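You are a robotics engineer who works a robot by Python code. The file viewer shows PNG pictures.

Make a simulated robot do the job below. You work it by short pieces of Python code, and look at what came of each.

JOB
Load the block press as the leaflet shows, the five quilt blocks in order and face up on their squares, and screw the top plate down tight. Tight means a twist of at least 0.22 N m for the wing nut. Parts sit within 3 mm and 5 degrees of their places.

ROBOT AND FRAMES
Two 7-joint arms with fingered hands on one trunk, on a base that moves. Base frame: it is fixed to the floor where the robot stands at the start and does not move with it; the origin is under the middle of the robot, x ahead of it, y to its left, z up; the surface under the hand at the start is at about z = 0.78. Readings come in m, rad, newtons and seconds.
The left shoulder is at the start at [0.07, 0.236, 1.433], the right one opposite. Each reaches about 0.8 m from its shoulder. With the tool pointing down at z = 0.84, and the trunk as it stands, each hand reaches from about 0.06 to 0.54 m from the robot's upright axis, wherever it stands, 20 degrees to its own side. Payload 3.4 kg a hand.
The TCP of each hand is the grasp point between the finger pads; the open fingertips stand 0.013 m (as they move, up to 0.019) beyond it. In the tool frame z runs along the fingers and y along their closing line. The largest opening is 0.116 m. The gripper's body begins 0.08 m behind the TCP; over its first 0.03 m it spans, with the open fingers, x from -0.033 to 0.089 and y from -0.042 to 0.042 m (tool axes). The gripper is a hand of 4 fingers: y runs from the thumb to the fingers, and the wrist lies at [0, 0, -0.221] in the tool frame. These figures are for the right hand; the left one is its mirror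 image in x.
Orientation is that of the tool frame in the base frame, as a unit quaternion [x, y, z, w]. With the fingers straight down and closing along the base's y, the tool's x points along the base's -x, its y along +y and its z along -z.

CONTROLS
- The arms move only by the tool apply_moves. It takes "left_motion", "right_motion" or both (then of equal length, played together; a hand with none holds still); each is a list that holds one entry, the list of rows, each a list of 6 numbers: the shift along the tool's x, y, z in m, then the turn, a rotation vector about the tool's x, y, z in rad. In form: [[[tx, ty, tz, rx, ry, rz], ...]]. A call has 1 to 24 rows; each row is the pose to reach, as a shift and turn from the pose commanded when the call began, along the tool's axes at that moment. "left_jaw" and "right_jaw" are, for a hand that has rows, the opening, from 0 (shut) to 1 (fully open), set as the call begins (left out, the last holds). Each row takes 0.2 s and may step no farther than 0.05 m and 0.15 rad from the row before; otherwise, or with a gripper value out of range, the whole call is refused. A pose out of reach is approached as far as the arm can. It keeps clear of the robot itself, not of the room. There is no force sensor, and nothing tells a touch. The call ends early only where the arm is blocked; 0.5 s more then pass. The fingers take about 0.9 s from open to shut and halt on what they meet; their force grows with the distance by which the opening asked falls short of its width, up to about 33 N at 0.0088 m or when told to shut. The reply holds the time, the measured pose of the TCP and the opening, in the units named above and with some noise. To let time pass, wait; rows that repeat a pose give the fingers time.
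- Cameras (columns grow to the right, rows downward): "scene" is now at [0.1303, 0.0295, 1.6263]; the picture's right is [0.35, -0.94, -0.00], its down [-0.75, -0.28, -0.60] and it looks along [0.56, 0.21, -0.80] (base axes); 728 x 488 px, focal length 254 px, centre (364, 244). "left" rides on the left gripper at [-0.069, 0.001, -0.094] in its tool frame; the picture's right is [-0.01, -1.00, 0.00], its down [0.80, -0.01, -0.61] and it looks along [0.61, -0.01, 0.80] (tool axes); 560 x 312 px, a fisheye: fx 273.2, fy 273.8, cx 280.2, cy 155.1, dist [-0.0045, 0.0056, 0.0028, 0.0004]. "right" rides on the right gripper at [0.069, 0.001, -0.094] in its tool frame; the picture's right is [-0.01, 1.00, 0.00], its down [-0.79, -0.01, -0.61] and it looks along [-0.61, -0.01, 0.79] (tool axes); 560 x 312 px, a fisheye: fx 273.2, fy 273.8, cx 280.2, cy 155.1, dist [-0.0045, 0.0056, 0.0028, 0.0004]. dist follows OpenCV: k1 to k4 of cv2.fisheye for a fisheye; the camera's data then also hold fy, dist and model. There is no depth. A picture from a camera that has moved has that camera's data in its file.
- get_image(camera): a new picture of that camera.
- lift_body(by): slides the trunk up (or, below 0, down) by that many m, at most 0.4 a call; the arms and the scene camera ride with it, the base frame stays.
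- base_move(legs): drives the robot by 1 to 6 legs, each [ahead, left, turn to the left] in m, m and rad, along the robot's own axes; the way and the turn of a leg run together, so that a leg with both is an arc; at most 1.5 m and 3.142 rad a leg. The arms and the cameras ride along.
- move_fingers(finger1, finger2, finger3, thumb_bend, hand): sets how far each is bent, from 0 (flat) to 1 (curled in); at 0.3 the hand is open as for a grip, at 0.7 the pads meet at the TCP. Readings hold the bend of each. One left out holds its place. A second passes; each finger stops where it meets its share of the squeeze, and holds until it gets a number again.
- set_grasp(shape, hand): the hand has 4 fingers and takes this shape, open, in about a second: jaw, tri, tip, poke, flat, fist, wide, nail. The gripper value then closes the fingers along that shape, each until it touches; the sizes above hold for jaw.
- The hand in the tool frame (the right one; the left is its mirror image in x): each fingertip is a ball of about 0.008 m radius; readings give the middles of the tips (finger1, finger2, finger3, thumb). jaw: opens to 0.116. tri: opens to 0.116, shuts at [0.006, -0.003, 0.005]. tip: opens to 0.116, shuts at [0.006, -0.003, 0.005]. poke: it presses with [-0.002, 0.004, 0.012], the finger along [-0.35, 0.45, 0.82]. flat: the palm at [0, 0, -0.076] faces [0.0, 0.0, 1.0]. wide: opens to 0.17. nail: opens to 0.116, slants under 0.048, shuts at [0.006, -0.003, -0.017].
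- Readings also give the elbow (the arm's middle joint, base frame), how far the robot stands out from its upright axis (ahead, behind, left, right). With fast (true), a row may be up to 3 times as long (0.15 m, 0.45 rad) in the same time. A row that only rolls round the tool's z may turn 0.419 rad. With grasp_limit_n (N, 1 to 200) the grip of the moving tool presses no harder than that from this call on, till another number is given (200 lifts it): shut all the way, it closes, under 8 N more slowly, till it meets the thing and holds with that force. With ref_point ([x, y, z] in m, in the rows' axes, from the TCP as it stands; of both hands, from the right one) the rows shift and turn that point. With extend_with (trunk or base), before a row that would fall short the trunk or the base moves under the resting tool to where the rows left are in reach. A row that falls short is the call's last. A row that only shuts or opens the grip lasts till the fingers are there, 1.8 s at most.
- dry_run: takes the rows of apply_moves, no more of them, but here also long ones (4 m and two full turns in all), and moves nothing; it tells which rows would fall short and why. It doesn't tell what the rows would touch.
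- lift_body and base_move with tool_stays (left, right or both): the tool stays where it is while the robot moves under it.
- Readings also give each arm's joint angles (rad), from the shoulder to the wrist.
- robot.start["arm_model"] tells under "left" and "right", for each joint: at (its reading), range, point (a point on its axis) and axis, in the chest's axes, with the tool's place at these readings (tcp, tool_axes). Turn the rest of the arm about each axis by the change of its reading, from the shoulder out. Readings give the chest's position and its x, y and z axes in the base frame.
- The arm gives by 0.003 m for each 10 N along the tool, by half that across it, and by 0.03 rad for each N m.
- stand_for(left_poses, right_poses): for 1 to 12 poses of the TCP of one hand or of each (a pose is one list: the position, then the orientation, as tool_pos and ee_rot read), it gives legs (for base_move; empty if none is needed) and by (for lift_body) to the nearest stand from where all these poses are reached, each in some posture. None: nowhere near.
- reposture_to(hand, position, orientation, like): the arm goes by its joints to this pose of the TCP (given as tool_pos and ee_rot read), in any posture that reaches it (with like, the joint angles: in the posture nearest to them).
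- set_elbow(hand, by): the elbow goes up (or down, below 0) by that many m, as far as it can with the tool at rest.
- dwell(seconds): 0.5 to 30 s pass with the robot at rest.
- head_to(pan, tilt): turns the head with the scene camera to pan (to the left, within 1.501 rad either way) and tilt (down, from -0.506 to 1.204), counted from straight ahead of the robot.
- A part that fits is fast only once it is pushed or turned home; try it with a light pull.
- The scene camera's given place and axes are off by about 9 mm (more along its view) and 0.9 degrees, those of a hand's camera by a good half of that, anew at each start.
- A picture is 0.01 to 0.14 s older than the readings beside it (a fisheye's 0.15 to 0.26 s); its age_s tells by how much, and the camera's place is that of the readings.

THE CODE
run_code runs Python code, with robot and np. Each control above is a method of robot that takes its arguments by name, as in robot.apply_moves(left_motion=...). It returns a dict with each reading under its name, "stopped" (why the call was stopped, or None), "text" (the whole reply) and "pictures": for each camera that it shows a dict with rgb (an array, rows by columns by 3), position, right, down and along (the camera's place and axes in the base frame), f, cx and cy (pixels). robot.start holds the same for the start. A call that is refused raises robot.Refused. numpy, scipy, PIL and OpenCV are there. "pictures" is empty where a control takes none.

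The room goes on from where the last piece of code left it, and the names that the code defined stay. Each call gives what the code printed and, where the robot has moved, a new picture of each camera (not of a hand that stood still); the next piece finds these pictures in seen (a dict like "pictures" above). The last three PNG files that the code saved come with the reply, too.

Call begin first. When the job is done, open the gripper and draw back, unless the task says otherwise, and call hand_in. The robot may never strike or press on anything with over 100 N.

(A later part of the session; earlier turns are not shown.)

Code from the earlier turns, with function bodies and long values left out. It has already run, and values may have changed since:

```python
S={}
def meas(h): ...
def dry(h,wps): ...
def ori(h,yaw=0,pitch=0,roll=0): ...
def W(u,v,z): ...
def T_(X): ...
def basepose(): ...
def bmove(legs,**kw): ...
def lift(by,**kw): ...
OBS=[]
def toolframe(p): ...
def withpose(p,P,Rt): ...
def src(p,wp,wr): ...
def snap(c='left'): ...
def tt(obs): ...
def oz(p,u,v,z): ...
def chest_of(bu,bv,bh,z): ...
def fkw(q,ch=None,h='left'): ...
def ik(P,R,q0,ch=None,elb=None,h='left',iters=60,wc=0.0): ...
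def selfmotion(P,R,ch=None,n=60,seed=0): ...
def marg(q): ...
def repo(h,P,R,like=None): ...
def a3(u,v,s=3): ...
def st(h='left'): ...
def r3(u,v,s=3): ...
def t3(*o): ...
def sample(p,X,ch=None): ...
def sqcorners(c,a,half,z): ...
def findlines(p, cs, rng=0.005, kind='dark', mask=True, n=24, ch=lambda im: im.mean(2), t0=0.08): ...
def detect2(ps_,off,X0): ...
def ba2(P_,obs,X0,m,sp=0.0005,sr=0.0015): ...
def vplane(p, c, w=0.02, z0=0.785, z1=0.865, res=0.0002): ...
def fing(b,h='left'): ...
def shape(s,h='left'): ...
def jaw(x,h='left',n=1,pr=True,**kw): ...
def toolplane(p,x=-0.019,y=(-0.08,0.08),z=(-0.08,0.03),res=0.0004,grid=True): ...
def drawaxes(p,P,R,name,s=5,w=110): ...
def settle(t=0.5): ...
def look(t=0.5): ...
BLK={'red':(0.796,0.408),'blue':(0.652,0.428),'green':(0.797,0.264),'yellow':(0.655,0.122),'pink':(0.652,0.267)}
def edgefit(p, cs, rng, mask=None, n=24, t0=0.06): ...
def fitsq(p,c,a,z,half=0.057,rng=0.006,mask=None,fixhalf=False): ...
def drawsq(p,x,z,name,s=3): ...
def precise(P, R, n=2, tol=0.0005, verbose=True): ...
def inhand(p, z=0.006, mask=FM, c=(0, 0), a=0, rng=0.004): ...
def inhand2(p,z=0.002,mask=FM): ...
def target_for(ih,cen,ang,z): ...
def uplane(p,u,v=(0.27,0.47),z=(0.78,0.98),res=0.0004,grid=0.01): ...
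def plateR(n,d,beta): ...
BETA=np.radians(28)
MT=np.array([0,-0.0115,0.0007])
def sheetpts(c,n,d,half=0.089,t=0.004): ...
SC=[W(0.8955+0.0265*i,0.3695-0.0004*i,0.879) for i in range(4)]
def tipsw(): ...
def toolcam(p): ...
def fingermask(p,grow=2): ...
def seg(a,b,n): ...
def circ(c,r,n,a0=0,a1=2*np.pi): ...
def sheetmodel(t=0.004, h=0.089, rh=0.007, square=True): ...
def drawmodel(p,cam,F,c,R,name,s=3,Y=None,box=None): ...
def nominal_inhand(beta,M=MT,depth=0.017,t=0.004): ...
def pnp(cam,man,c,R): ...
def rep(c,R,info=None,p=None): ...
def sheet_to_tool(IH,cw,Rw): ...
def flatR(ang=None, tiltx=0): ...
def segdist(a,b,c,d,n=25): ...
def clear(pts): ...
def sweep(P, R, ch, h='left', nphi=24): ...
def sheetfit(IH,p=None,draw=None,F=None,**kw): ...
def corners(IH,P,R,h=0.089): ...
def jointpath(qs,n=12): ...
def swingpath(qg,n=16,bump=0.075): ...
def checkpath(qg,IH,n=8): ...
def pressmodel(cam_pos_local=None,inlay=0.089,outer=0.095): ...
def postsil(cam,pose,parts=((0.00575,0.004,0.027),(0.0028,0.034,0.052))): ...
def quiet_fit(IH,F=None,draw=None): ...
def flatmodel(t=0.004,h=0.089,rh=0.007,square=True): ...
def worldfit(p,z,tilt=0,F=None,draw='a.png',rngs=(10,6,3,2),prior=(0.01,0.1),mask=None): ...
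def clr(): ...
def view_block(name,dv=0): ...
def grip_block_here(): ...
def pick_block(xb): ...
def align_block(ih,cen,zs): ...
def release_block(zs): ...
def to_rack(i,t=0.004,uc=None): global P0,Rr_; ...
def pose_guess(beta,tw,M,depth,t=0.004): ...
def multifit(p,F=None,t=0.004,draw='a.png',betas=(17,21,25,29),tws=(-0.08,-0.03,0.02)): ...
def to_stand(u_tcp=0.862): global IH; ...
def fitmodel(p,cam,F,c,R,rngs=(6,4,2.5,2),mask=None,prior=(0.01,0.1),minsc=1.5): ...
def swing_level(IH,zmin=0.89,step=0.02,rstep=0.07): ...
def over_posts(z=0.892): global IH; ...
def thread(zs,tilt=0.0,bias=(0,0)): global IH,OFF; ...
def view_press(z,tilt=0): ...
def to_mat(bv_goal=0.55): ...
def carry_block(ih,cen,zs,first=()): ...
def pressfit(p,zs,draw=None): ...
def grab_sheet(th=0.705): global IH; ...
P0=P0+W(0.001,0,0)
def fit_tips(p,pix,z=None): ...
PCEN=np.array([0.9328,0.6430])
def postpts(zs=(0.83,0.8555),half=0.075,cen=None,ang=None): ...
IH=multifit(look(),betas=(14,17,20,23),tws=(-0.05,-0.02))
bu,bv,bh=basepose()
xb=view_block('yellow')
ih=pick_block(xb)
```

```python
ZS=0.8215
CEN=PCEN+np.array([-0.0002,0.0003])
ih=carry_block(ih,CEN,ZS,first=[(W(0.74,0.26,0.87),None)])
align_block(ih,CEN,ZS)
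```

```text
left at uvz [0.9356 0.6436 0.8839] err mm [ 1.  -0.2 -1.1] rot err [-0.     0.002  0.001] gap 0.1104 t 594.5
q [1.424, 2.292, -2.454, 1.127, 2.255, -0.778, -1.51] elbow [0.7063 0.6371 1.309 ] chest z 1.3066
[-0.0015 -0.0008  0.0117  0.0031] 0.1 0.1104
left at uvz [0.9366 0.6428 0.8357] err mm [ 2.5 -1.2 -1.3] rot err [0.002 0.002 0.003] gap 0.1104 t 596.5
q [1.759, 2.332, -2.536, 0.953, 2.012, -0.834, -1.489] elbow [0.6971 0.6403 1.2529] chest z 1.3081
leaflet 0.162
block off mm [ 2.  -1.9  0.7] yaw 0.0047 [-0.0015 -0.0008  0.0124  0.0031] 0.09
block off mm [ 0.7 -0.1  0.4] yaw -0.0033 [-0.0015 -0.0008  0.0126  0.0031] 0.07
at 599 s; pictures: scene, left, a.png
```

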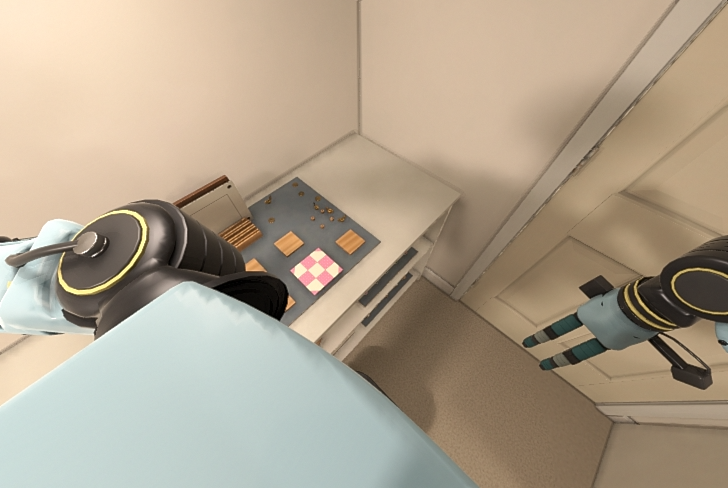

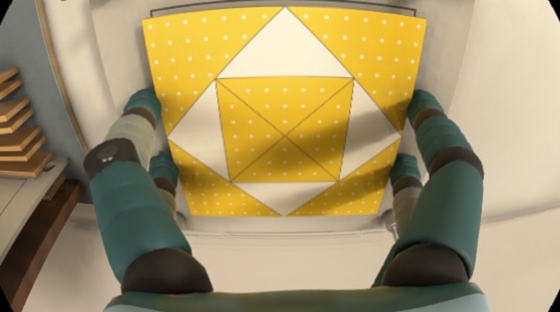

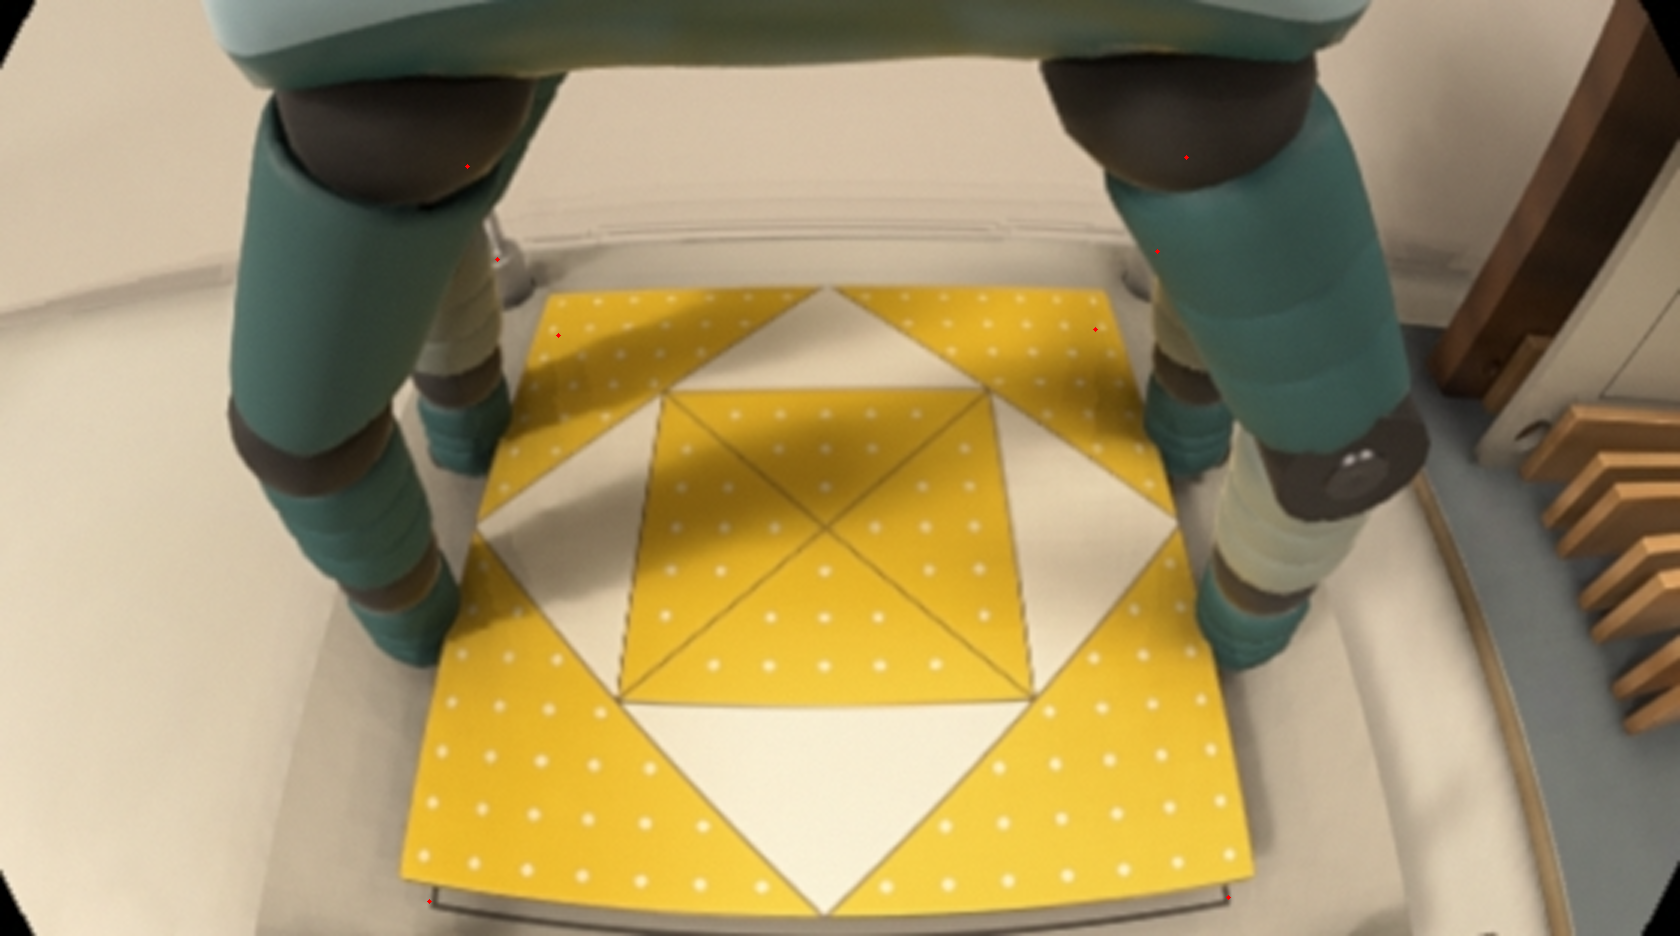

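```python
x=release_block(ZS)
print(SC)
```

```text
jaw 0.72 bend [0.27, 0.27, 0.27, 0.31] gap 0.1236 [[-0.019, 0.0691, 0.0026], [0.0189, 0.0696, 0.0038], [0.0192, -0.0691, 0.0029], [-0.0193, -0.0688, 0.0025]] t 601.1
left at uvz [0.8988 0.6427 0.901 ] err mm [ 3.8 -0.3 -0.5] rot err [ 0.002  0.    -0.002] gap 0.1348 t 602.8
(array([ 0.9336,  0.6438, -0.0093,  0.0567]), [24, 24, 24, 24], 0.1) off mm [0.8325 0.758 ] yaw -0.002832957664964269
press seen off mm [0.3 0.6 1.9] 0.32
[array([0.9242, 0.2903, 0.879 ]), array([0.9506, 0.2876, 0.879 ]), array([0.9769, 0.2849, 0.879 ]), array([1.0033, 0.2822, 0.879 ])]
at 603 s; pictures: scene, left, a.png
```

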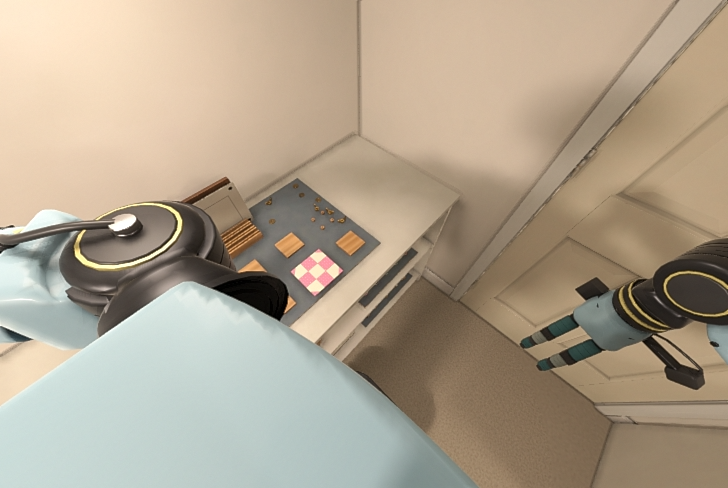

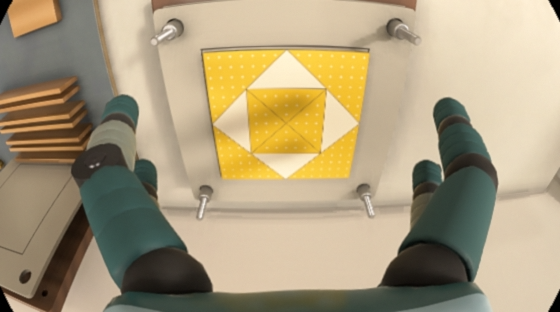

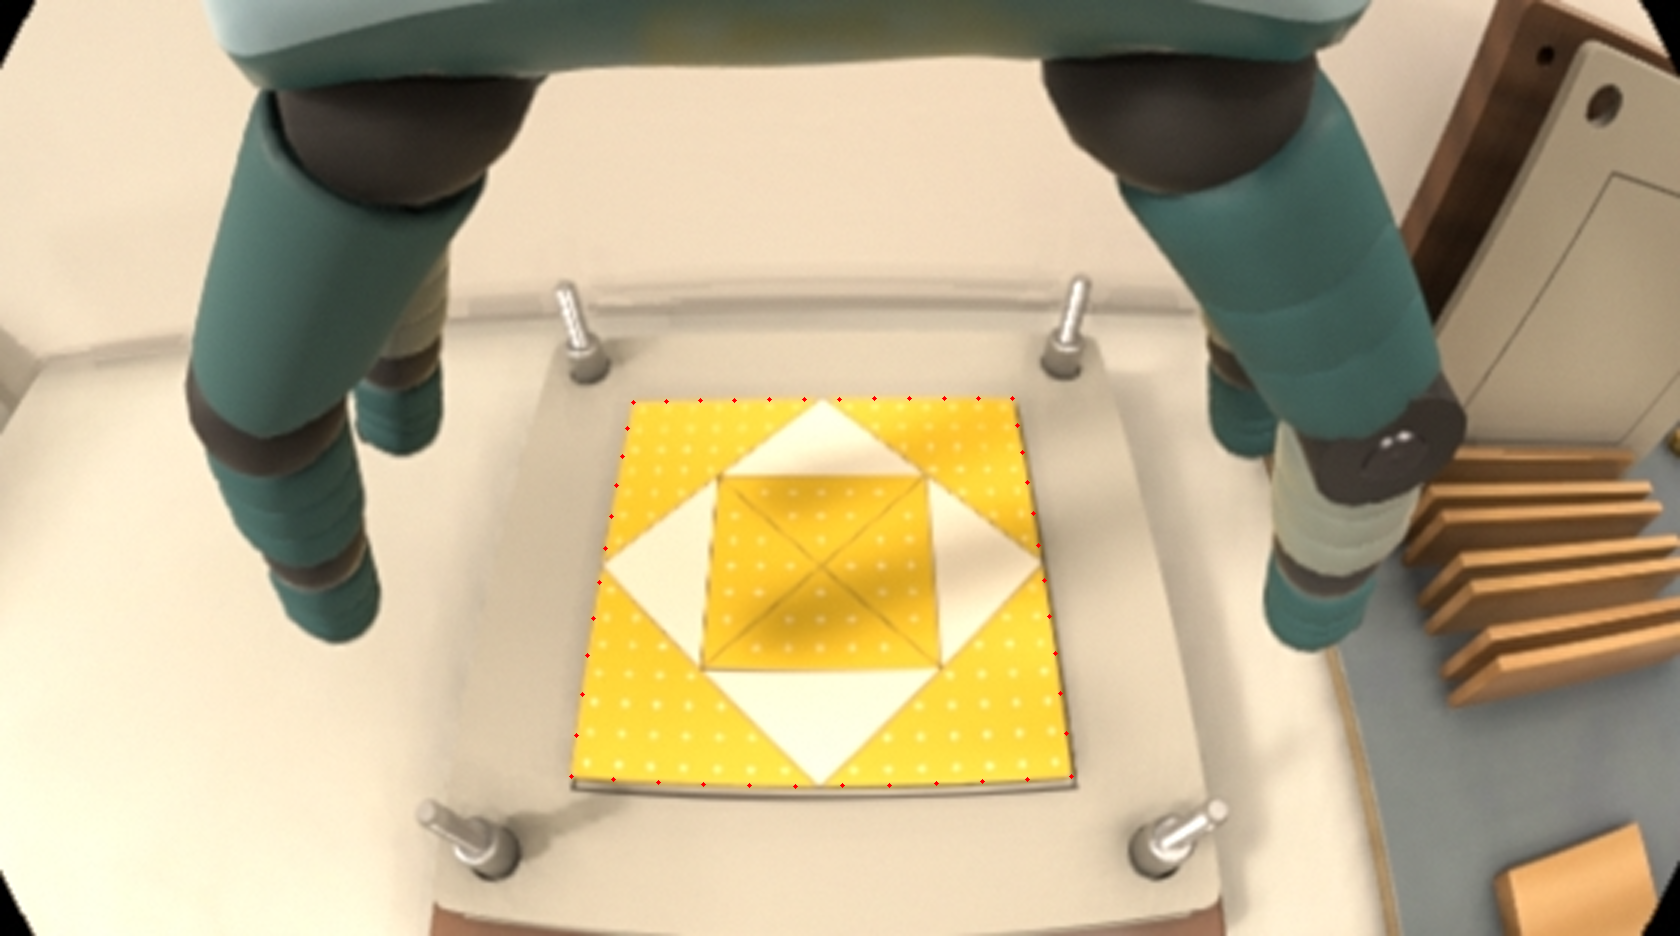

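```python
OB_press_y=OBS[-1]
to_rack(3,uc=0.976)
```

```text
left at uvz [0.9012 0.6002 1.029 ] err mm [ 1.2  0.2 -1. ] rot err [ 0.002  0.    -0.002] gap 0.1348 t 604.9
jaw bend [0.29, 0.3, 0.3, 0.29] gap 0.1156 [[-0.0193, 0.0668, 0.005], [0.0195, 0.0664, 0.0041], [0.0193, -0.0652, 0.0052], [-0.0195, -0.0656, 0.0049]]
chest [0.2552 0.5453 1.4111]
base u,v,h [ 0.254   0.6549 -1.585 ] t 611.0
bend [0.66, 0.66, 0.6, 0.6] gap 0.0219 [[-0.0189, 0.0141, 0.0041], [0.0189, 0.0142, 0.0049], [0.0189, -0.023, 0.0044], [-0.0189, -0.0228, 0.0029]]
left at uvz [0.9687 0.3696 0.979 ] err mm [1.1 0.4 0.8] rot err [ 0.002 -0.001 -0.001] gap 0.0216 t 618.1
q [0.534, 1.588, -1.395, 1.339, 1.105, -0.702, -1.368] elbow [0.763  0.5595 1.3928] chest z 1.4116
[[0.9584 0.3884 0.9687]
 [0.9581 0.3506 0.9679]
 [0.9908 0.3501 0.9858]
 [0.9904 0.3879 0.987 ]]
at 619 s; pictures: scene, right, left, a.png
```

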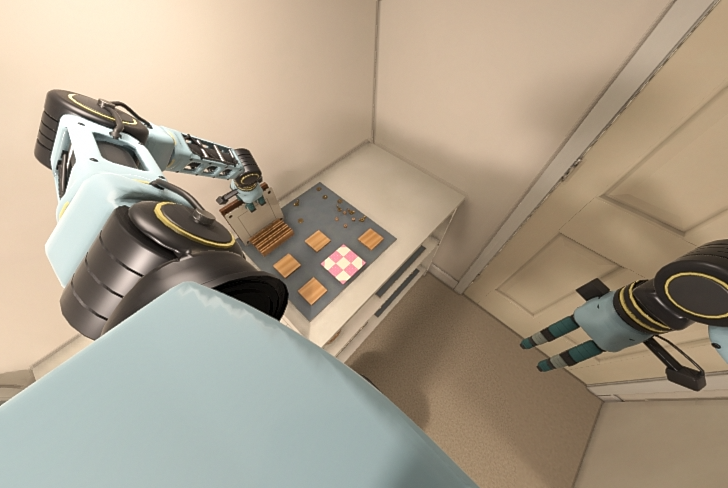

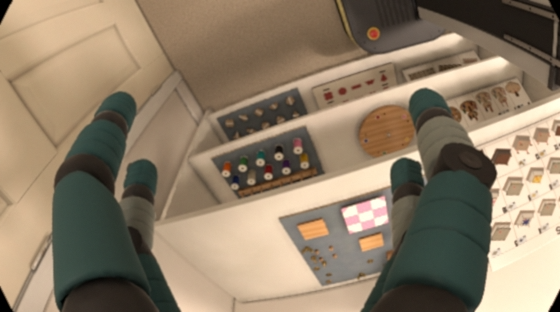

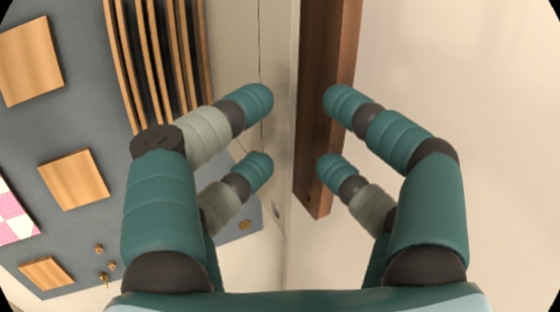

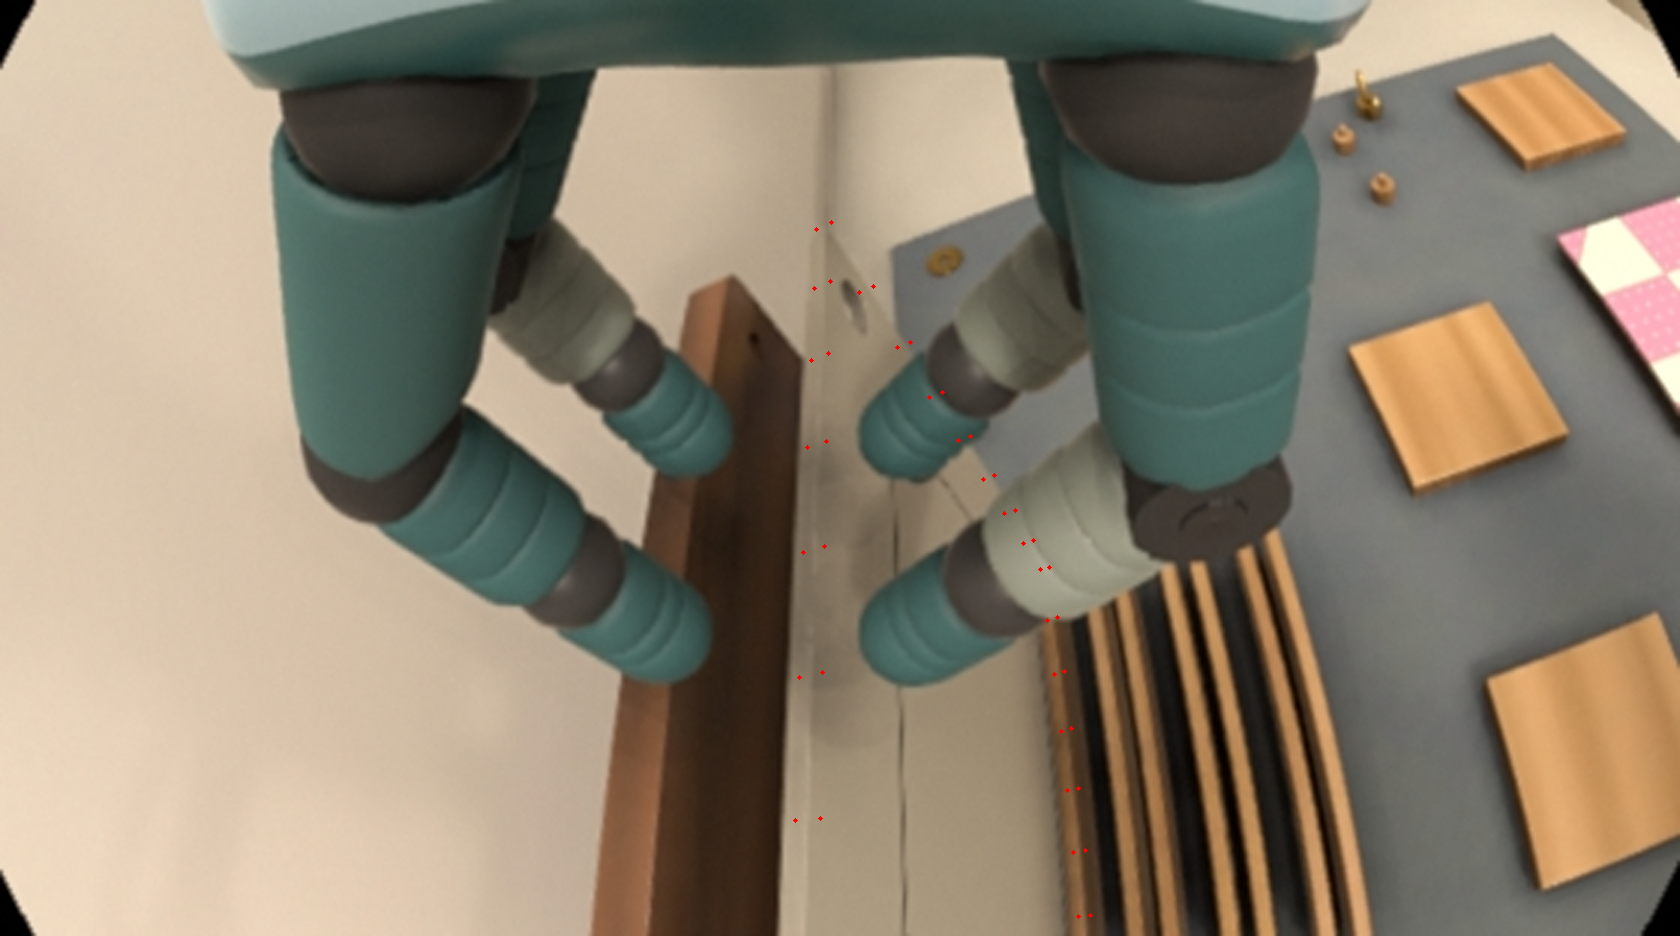

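```python
p=OBS[-1]
for nm,pts in (('sheet front',[(806,900),(810,680),(820,400)]),('sheet back',[(778,900),(788,680),(801,400)]),('plate front',[(648,900),(668,700),(690,490),(733,278)]),('plate back',[(595,900),(620,700),(655,480),(690,297)])):
    print(nm,[np.round(oz(p,*r3(*q),0.968),4) for q in pts])
print(T_(P0),BETA,MT)
```

```text
sheet front [array([0.9758, 0.4244, 0.968 ]), array([0.9755, 0.3913, 0.968 ]), array([0.9742, 0.3354, 0.968 ])]
sheet back [array([0.9802, 0.4241, 0.968 ]), array([0.9794, 0.3905, 0.968 ]), array([0.9784, 0.3336, 0.968 ])]
plate front [array([1.0036, 0.4236, 0.968 ]), array([1.0028, 0.3898, 0.968 ]), array([1.0031, 0.3462, 0.968 ]), array([0.9991, 0.2837, 0.968 ])]
plate back [array([1.0149, 0.4236, 0.968 ]), array([1.014 , 0.3881, 0.968 ]), array([1.013 , 0.3402, 0.968 ]), array([1.0121, 0.2832, 0.968 ])]
[0.9655 0.3691 0.9462] 0.4886921905584123 [ 0.     -0.0115  0.0007]
at 619 s; pictures: none, as the robot has not moved
```

```python
OB_rack4=OBS[-1]
P0=P0+W(0.0008,0,0)
grab_sheet(th=0.705)
```

```text
left at uvz [0.9684 0.3689 0.9461] err mm [ 0.6 -0.2  0.9] rot err [ 0.001  0.001 -0.001] gap 0.0216 t 621.1
[[0.9582 0.388  0.9359]
 [0.9579 0.3502 0.9351]
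 [0.9905 0.3497 0.953 ]
 [0.9902 0.3875 0.9542]]
bend [0.74, 0.74, 0.62, 0.62] gap 0.0062 [[-0.0191, 0.0008, 0.0016], [0.0191, 0.0016, -0.0007], [0.0188, -0.0193, 0.0046], [-0.0183, -0.02, 0.0041]]
bend [0.78, 0.78, 0.61, 0.63] gap 0.0037 [[-0.0186, -0.0052, -0.006], [0.0192, -0.0046, -0.0045], [0.0195, -0.02, 0.0061], [-0.0177, -0.0203, 0.0053]]
bend [0.75, 0.75, 0.66, 0.7] gap 0.0005 [[-0.019, -0.0003, -0.0017], [0.0193, 0.0005, -0.0011], [0.0182, -0.0151, 0.0052], [-0.0185, -0.0129, 0.0075]]
[0.75, 0.75, 0.66, 0.7] [[-0.019, -0.0003, -0.0017], [0.0194, -0.0007, -0.002], [0.0182, -0.0151, 0.0052], [-0.0185, -0.0129, 0.0075]]
[[0.9696 0.3885 0.9508]
 [0.9691 0.3501 0.9512]
 [0.9852 0.351  0.9516]
 [0.985  0.3877 0.9486]]
left at uvz [0.9671 0.3682 0.9821] err mm [ 1.2 -0.9 -0.1] rot err [-0.001 -0.     0.   ] gap 0.0007 t 627.9
in hand: pinch-edge mid [-0.0011 -0.0149 -0.0155] beta 24.7 x axis [ 0.9988 -0.0427  0.0229]
{'n': 174, 'med': 0.2, 'per': {0: (17, -0.11), 1: (8, -0.23), 2: (16, 0.09), 3: (10, -0.0), 4: (39, 0.01), 5: (29, 0.1), 6: (21, 0.22), 7: (23, 0.21), 8: (11, 0.5)}, 'sd': array([0.0001, 0.    , 0.0002, 0.0007, 0.0022, 0.0004])}
world centre [0.975  0.3702 0.9133] n [-0.9978 -0.0348 -0.0567] x [ 0.0348 -0.9994  0.0004]
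[0.76, 0.77, 0.65, 0.7] [[-0.0189, -0.0013, -0.0038], [0.0189, -0.0023, -0.0035], [0.0188, -0.0153, 0.0044], [-0.0189, -0.013, 0.0072]] [[0.9739 0.2802 1.0025]
 [0.984  0.2804 0.8248]
 [0.9778 0.4583 0.8246]
 [0.9677 0.4581 1.0023]]
at 628 s; pictures: scene, left, a.png
```

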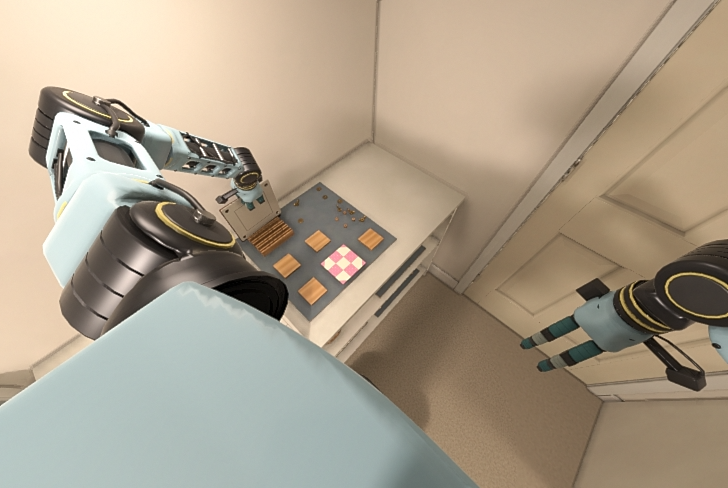

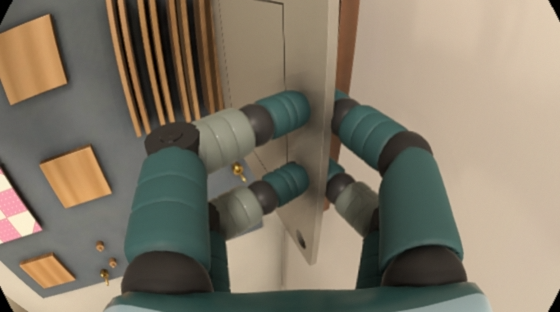

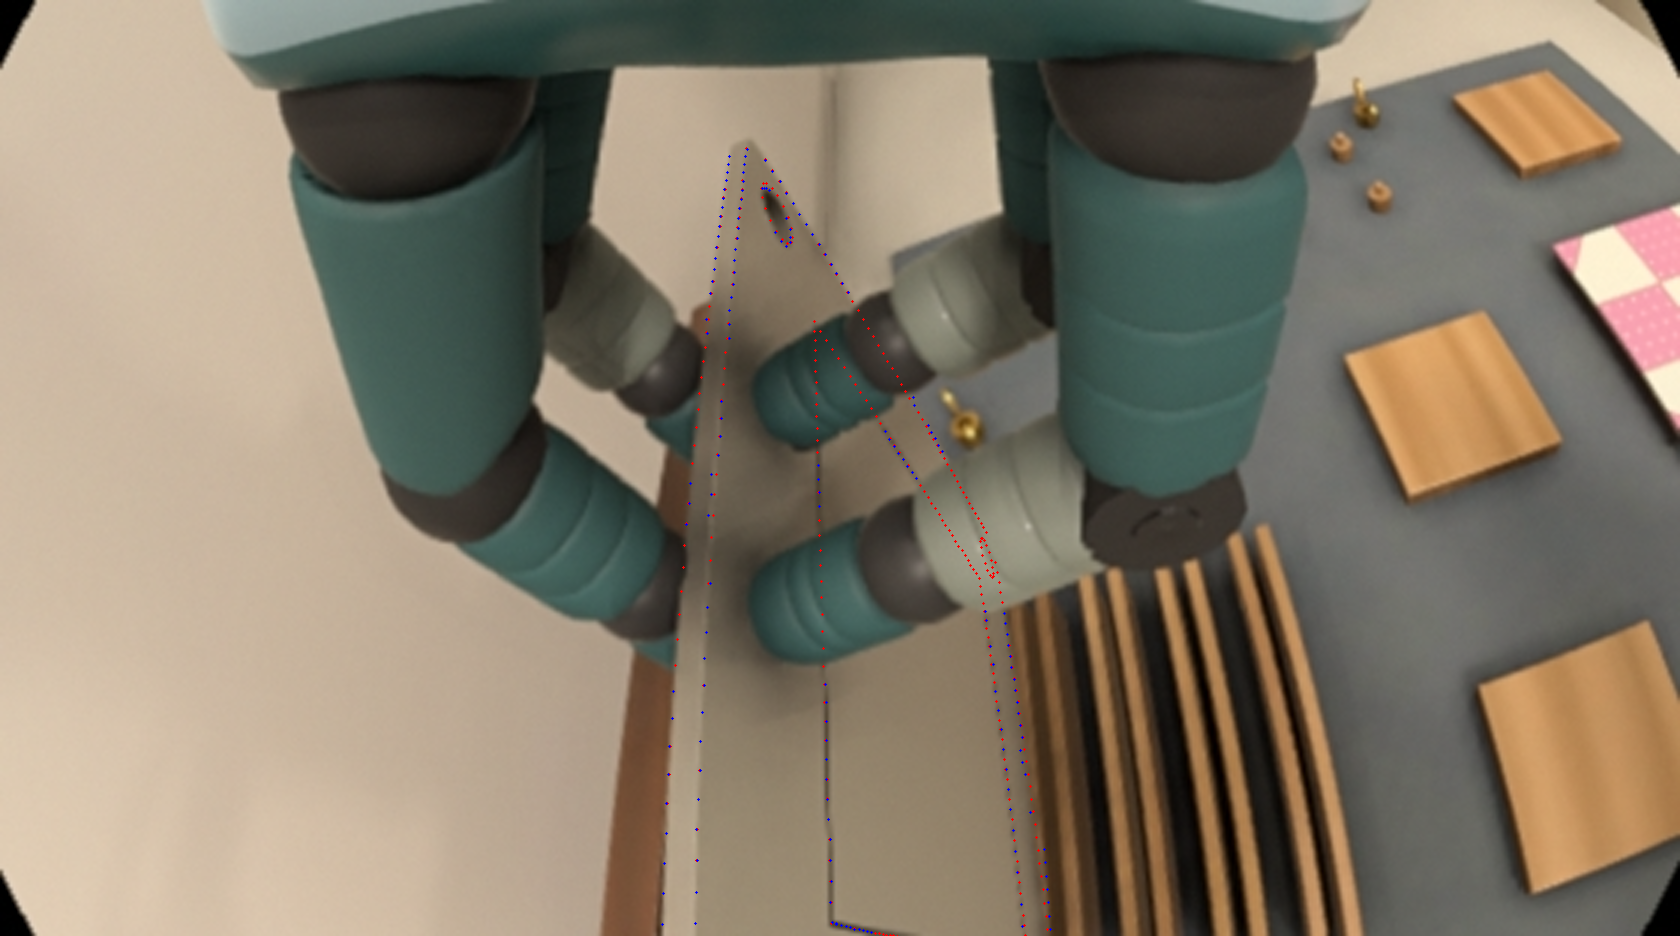

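```python
to_stand()
IH=sheetfit(IH,draw='b.png')
ok=swing_level(IH)
if ok: IH=multifit(look(),betas=(14,17,20,23),tws=(-0.05,-0.02))
```

```text
left at uvz [0.8614 0.3688 1.0518] err mm [-0.6 -0.3  1.8] rot err [-0.001 -0.     0.   ] gap 0.0007 t 631.4
q [0.555, 1.843, -1.292, 1.927, 0.96, -0.979, -1.059] elbow [0.7589 0.5962 1.4546] chest z 1.4108
base u,v,h [ 0.2509  0.8446 -1.583 ] t 633.8
base u,v,h [ 0.2601  1.0353 -1.584 ] t 636.2
q [0.555, 1.843, -1.293, 1.929, 0.96, -0.979, -1.059] elbow [0.7683 0.9785 1.4557] chest z 1.4102
in hand: pinch-edge mid [-0.0012 -0.0152 -0.0153] beta 24.7 x axis [ 0.9988 -0.0455  0.018 ]
{'n': 197, 'med': 0.19, 'per': {0: (17, -0.5), 1: (9, -0.41), 2: (32, -0.1), 3: (11, -0.01), 4: (44, -0.0), 5: (28, 0.14), 6: (23, 0.1), 7: (26, -0.1), 8: (7, 0.29)}, 'sd': array([0.0001, 0.    , 0.0002, 0.0006, 0.0018, 0.0004])}
world centre [0.876  0.7537 0.9829] n [-0.9975 -0.0405 -0.0581] x [ 0.0403 -0.9992  0.0058]
goal [ 0.4044  1.8468 -1.7848  1.55    1.3375  0.9812  0.2917] 3.5651919294649327e-09
[ 0.63  1.98 -1.38  1.96  1.17 -0.66 -0.92] [0.8544 0.7396 1.0647] 0.89
[ 0.69  1.99 -1.53  1.89  1.28 -0.31 -0.72] [0.8522 0.722  1.0543] 0.89
[ 0.42  1.95 -1.48  1.79  1.48  0.15 -0.53] [0.8628 0.7094 1.0438] 0.914
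[ 0.39  1.9  -1.62  1.67  1.42  0.57 -0.14] [0.8819 0.7131 1.0543] 0.978
[ 0.35  1.85 -1.74  1.56  1.36  0.96  0.25] [0.8839 0.7289 1.0769] 1.065
q [0.349, 1.859, -1.754, 1.567, 1.358, 1.004, 0.276] elbow [0.7639 0.9831 1.457 ] chest z 1.4093
in hand: pinch-edge mid [-0.001  -0.0169 -0.0152] beta 23.9 x axis [ 0.999  -0.0395  0.0226]
{'n': 200, 'med': 0.28, 'per': {0: (18, -0.87), 1: (9, -0.3), 2: (34, 0.01), 3: (9, 0.01), 4: (38, 0.42), 5: (28, -0.28), 6: (23, 0.21), 7: (25, 0.09), 8: (16, 0.5)}, 'sd': array([0.0002, 0.    , 0.0003, 0.0007, 0.0026, 0.0006])}
world centre [0.8781 0.6669 1.0744] n [-0.0094 -0.0103  0.9999] x [ 0.9998 -0.015   0.0092]
at 648 s; pictures: scene, right, left, b.png, a.png
```

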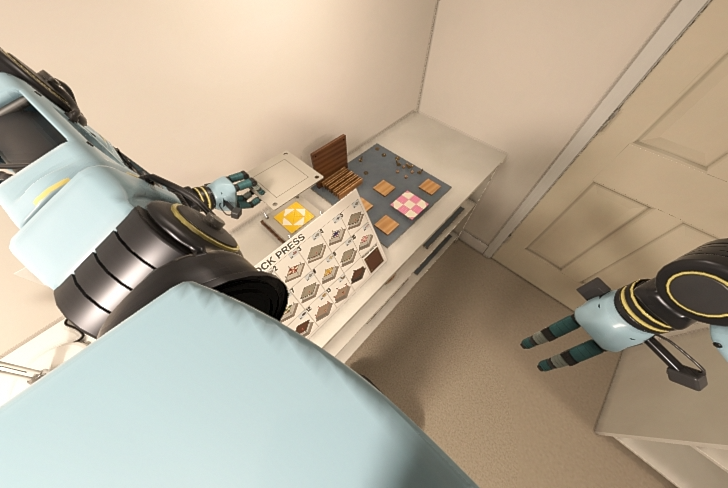

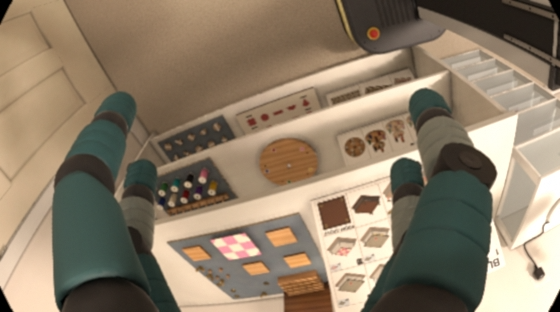

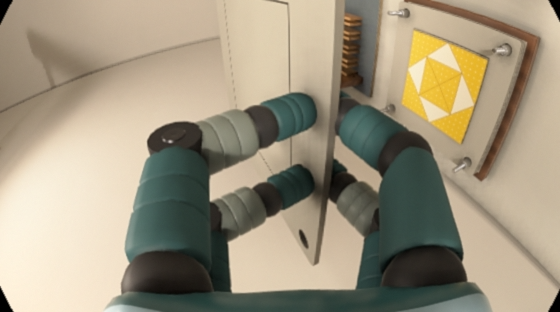

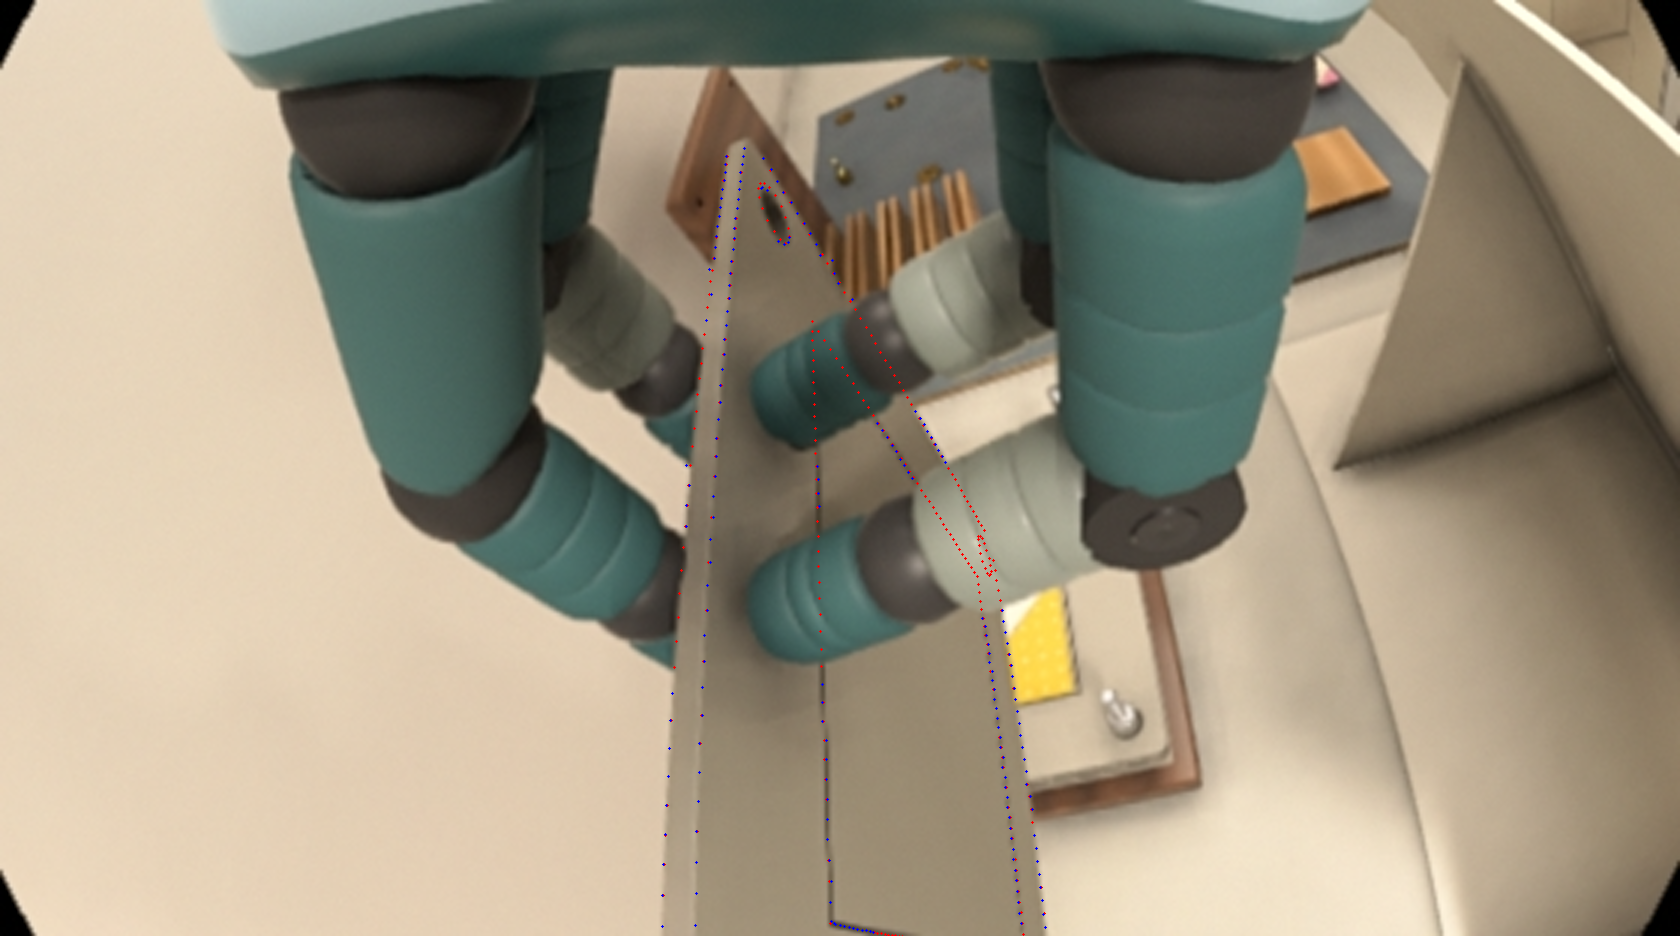

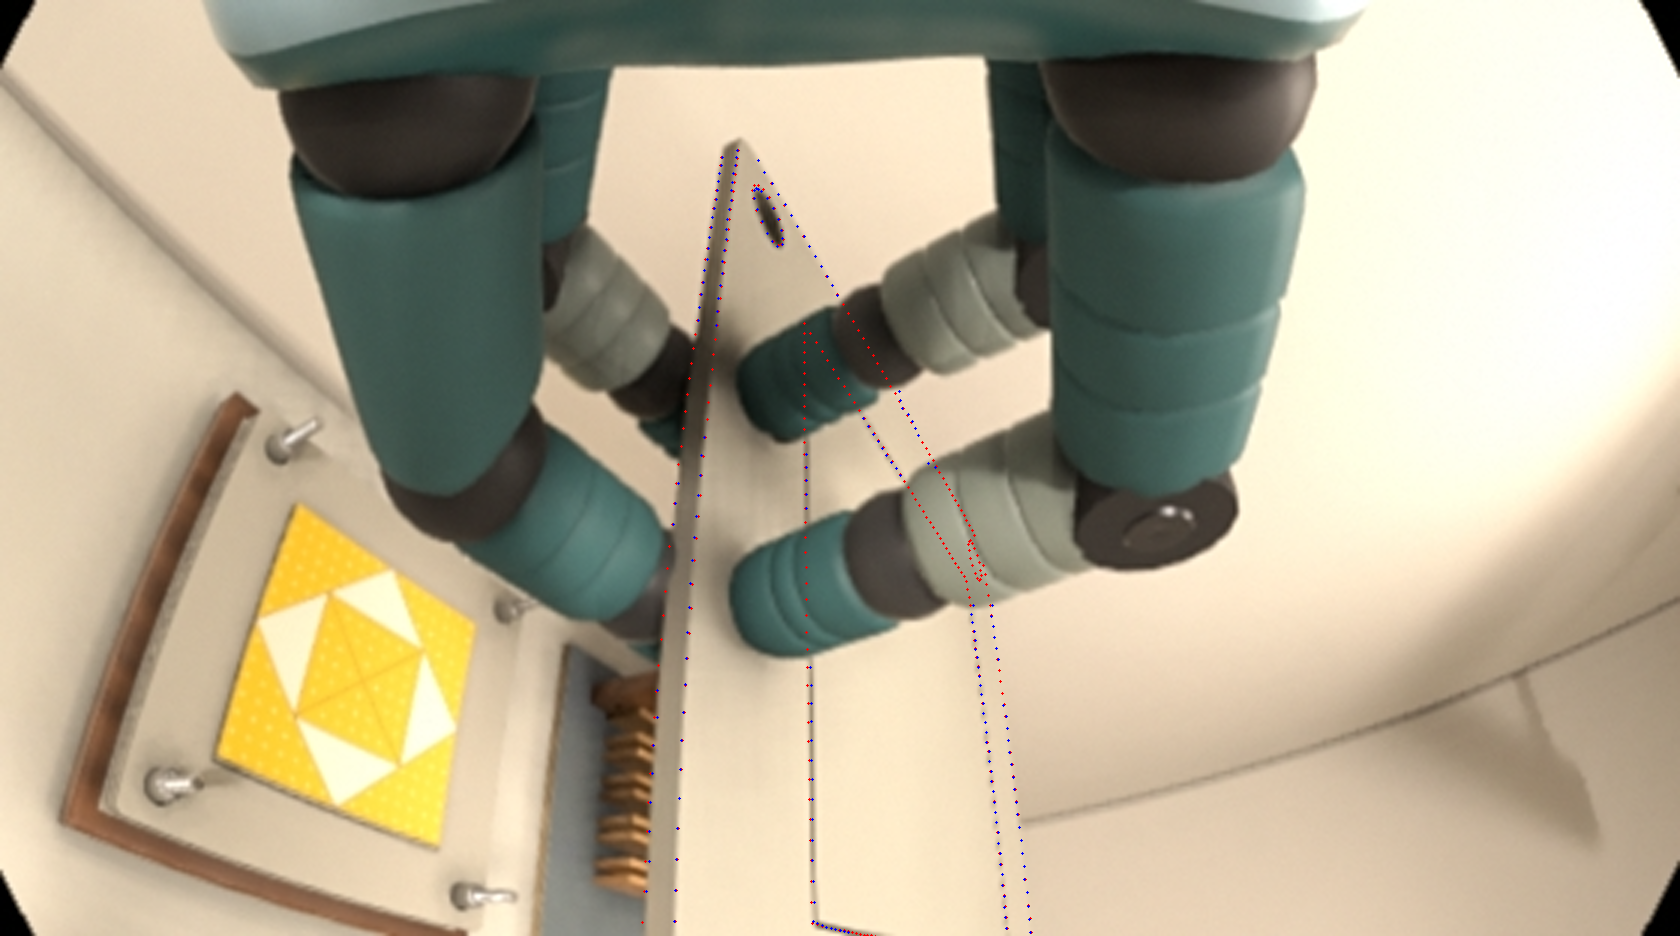

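```python
over_posts()
OFF=np.zeros(3)
ok=thread([0.880,0.872,0.866],0.04,bias=(0,0.0008))
print(corners(IH,*meas('left')))
```

```text
left at uvz [0.9327 0.713  1.0767] err mm [-1.3  1.7  0. ] rot err [-0.003  0.004  0.001] gap 0.0008 t 649.9
q [0.342, 1.731, -1.709, 1.271, 1.274, 1.019, 0.492] elbow [0.7672 0.9706 1.422 ] chest z 1.4093
chest [0.2596 1.0337 1.3232]
chest [0.2589 1.0341 1.2354]
q [0.365, 1.723, -1.726, 1.26, 1.272, 1.016, 0.494] elbow [0.7686 0.9712 1.245 ] chest z 1.2354
in hand: pinch-edge mid [-0.0011 -0.017  -0.015 ] beta 23.7 x axis [ 0.999  -0.0398  0.0183]
{'n': 192, 'med': 0.3, 'per': {0: (19, -1.02), 1: (9, -0.33), 2: (33, -0.29), 3: (10, 0.0), 4: (33, 0.45), 5: (26, -0.26), 6: (23, 0.16), 7: (27, -0.16), 8: (11, 0.6), 9: (1, 1.58)}, 'sd': array([0.0001, 0.    , 0.0002, 0.0006, 0.0022, 0.0006])}
world centre [0.9324 0.6457 0.8935] n [ 0.0021 -0.0001  1.    ] x [ 1.      0.0022 -0.0021]
leaflet 0.163
z 0.8795 off mm [-0.8 -0. ] yaw mrad 0.9 n [-0.0064 -0.0368] | moved in hand mm [ 0.2 -0.   0.3] mrad [-1.  3.  1.] 0.31
z 0.8714 off mm [1.3 1.6] yaw mrad 0.2 n [-0.0076 -0.0373] | moved in hand mm [ 0.1 -0.1  0.3] mrad [-1.  2.  1.] 0.27
z 0.8649 off mm [ 0.5 -0.1] yaw mrad 1.9 n [-0.0076 -0.0385] | moved in hand mm [ 0.2 -0.1  0.4] mrad [-1.  3.  1.] 0.3
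leaflet 0.154 [[0.9151 0.7174 0.8725]
 [0.9537 0.7198 0.8739]
 [0.9545 0.713  0.8582]
 [0.9161 0.7097 0.8586]]
[[1.0229 0.7313 0.8686]
 [1.0216 0.5534 0.8616]
 [0.8436 0.5547 0.8609]
 [0.8449 0.7326 0.8679]]
at 658 s; pictures: scene, right, left, a.png
```

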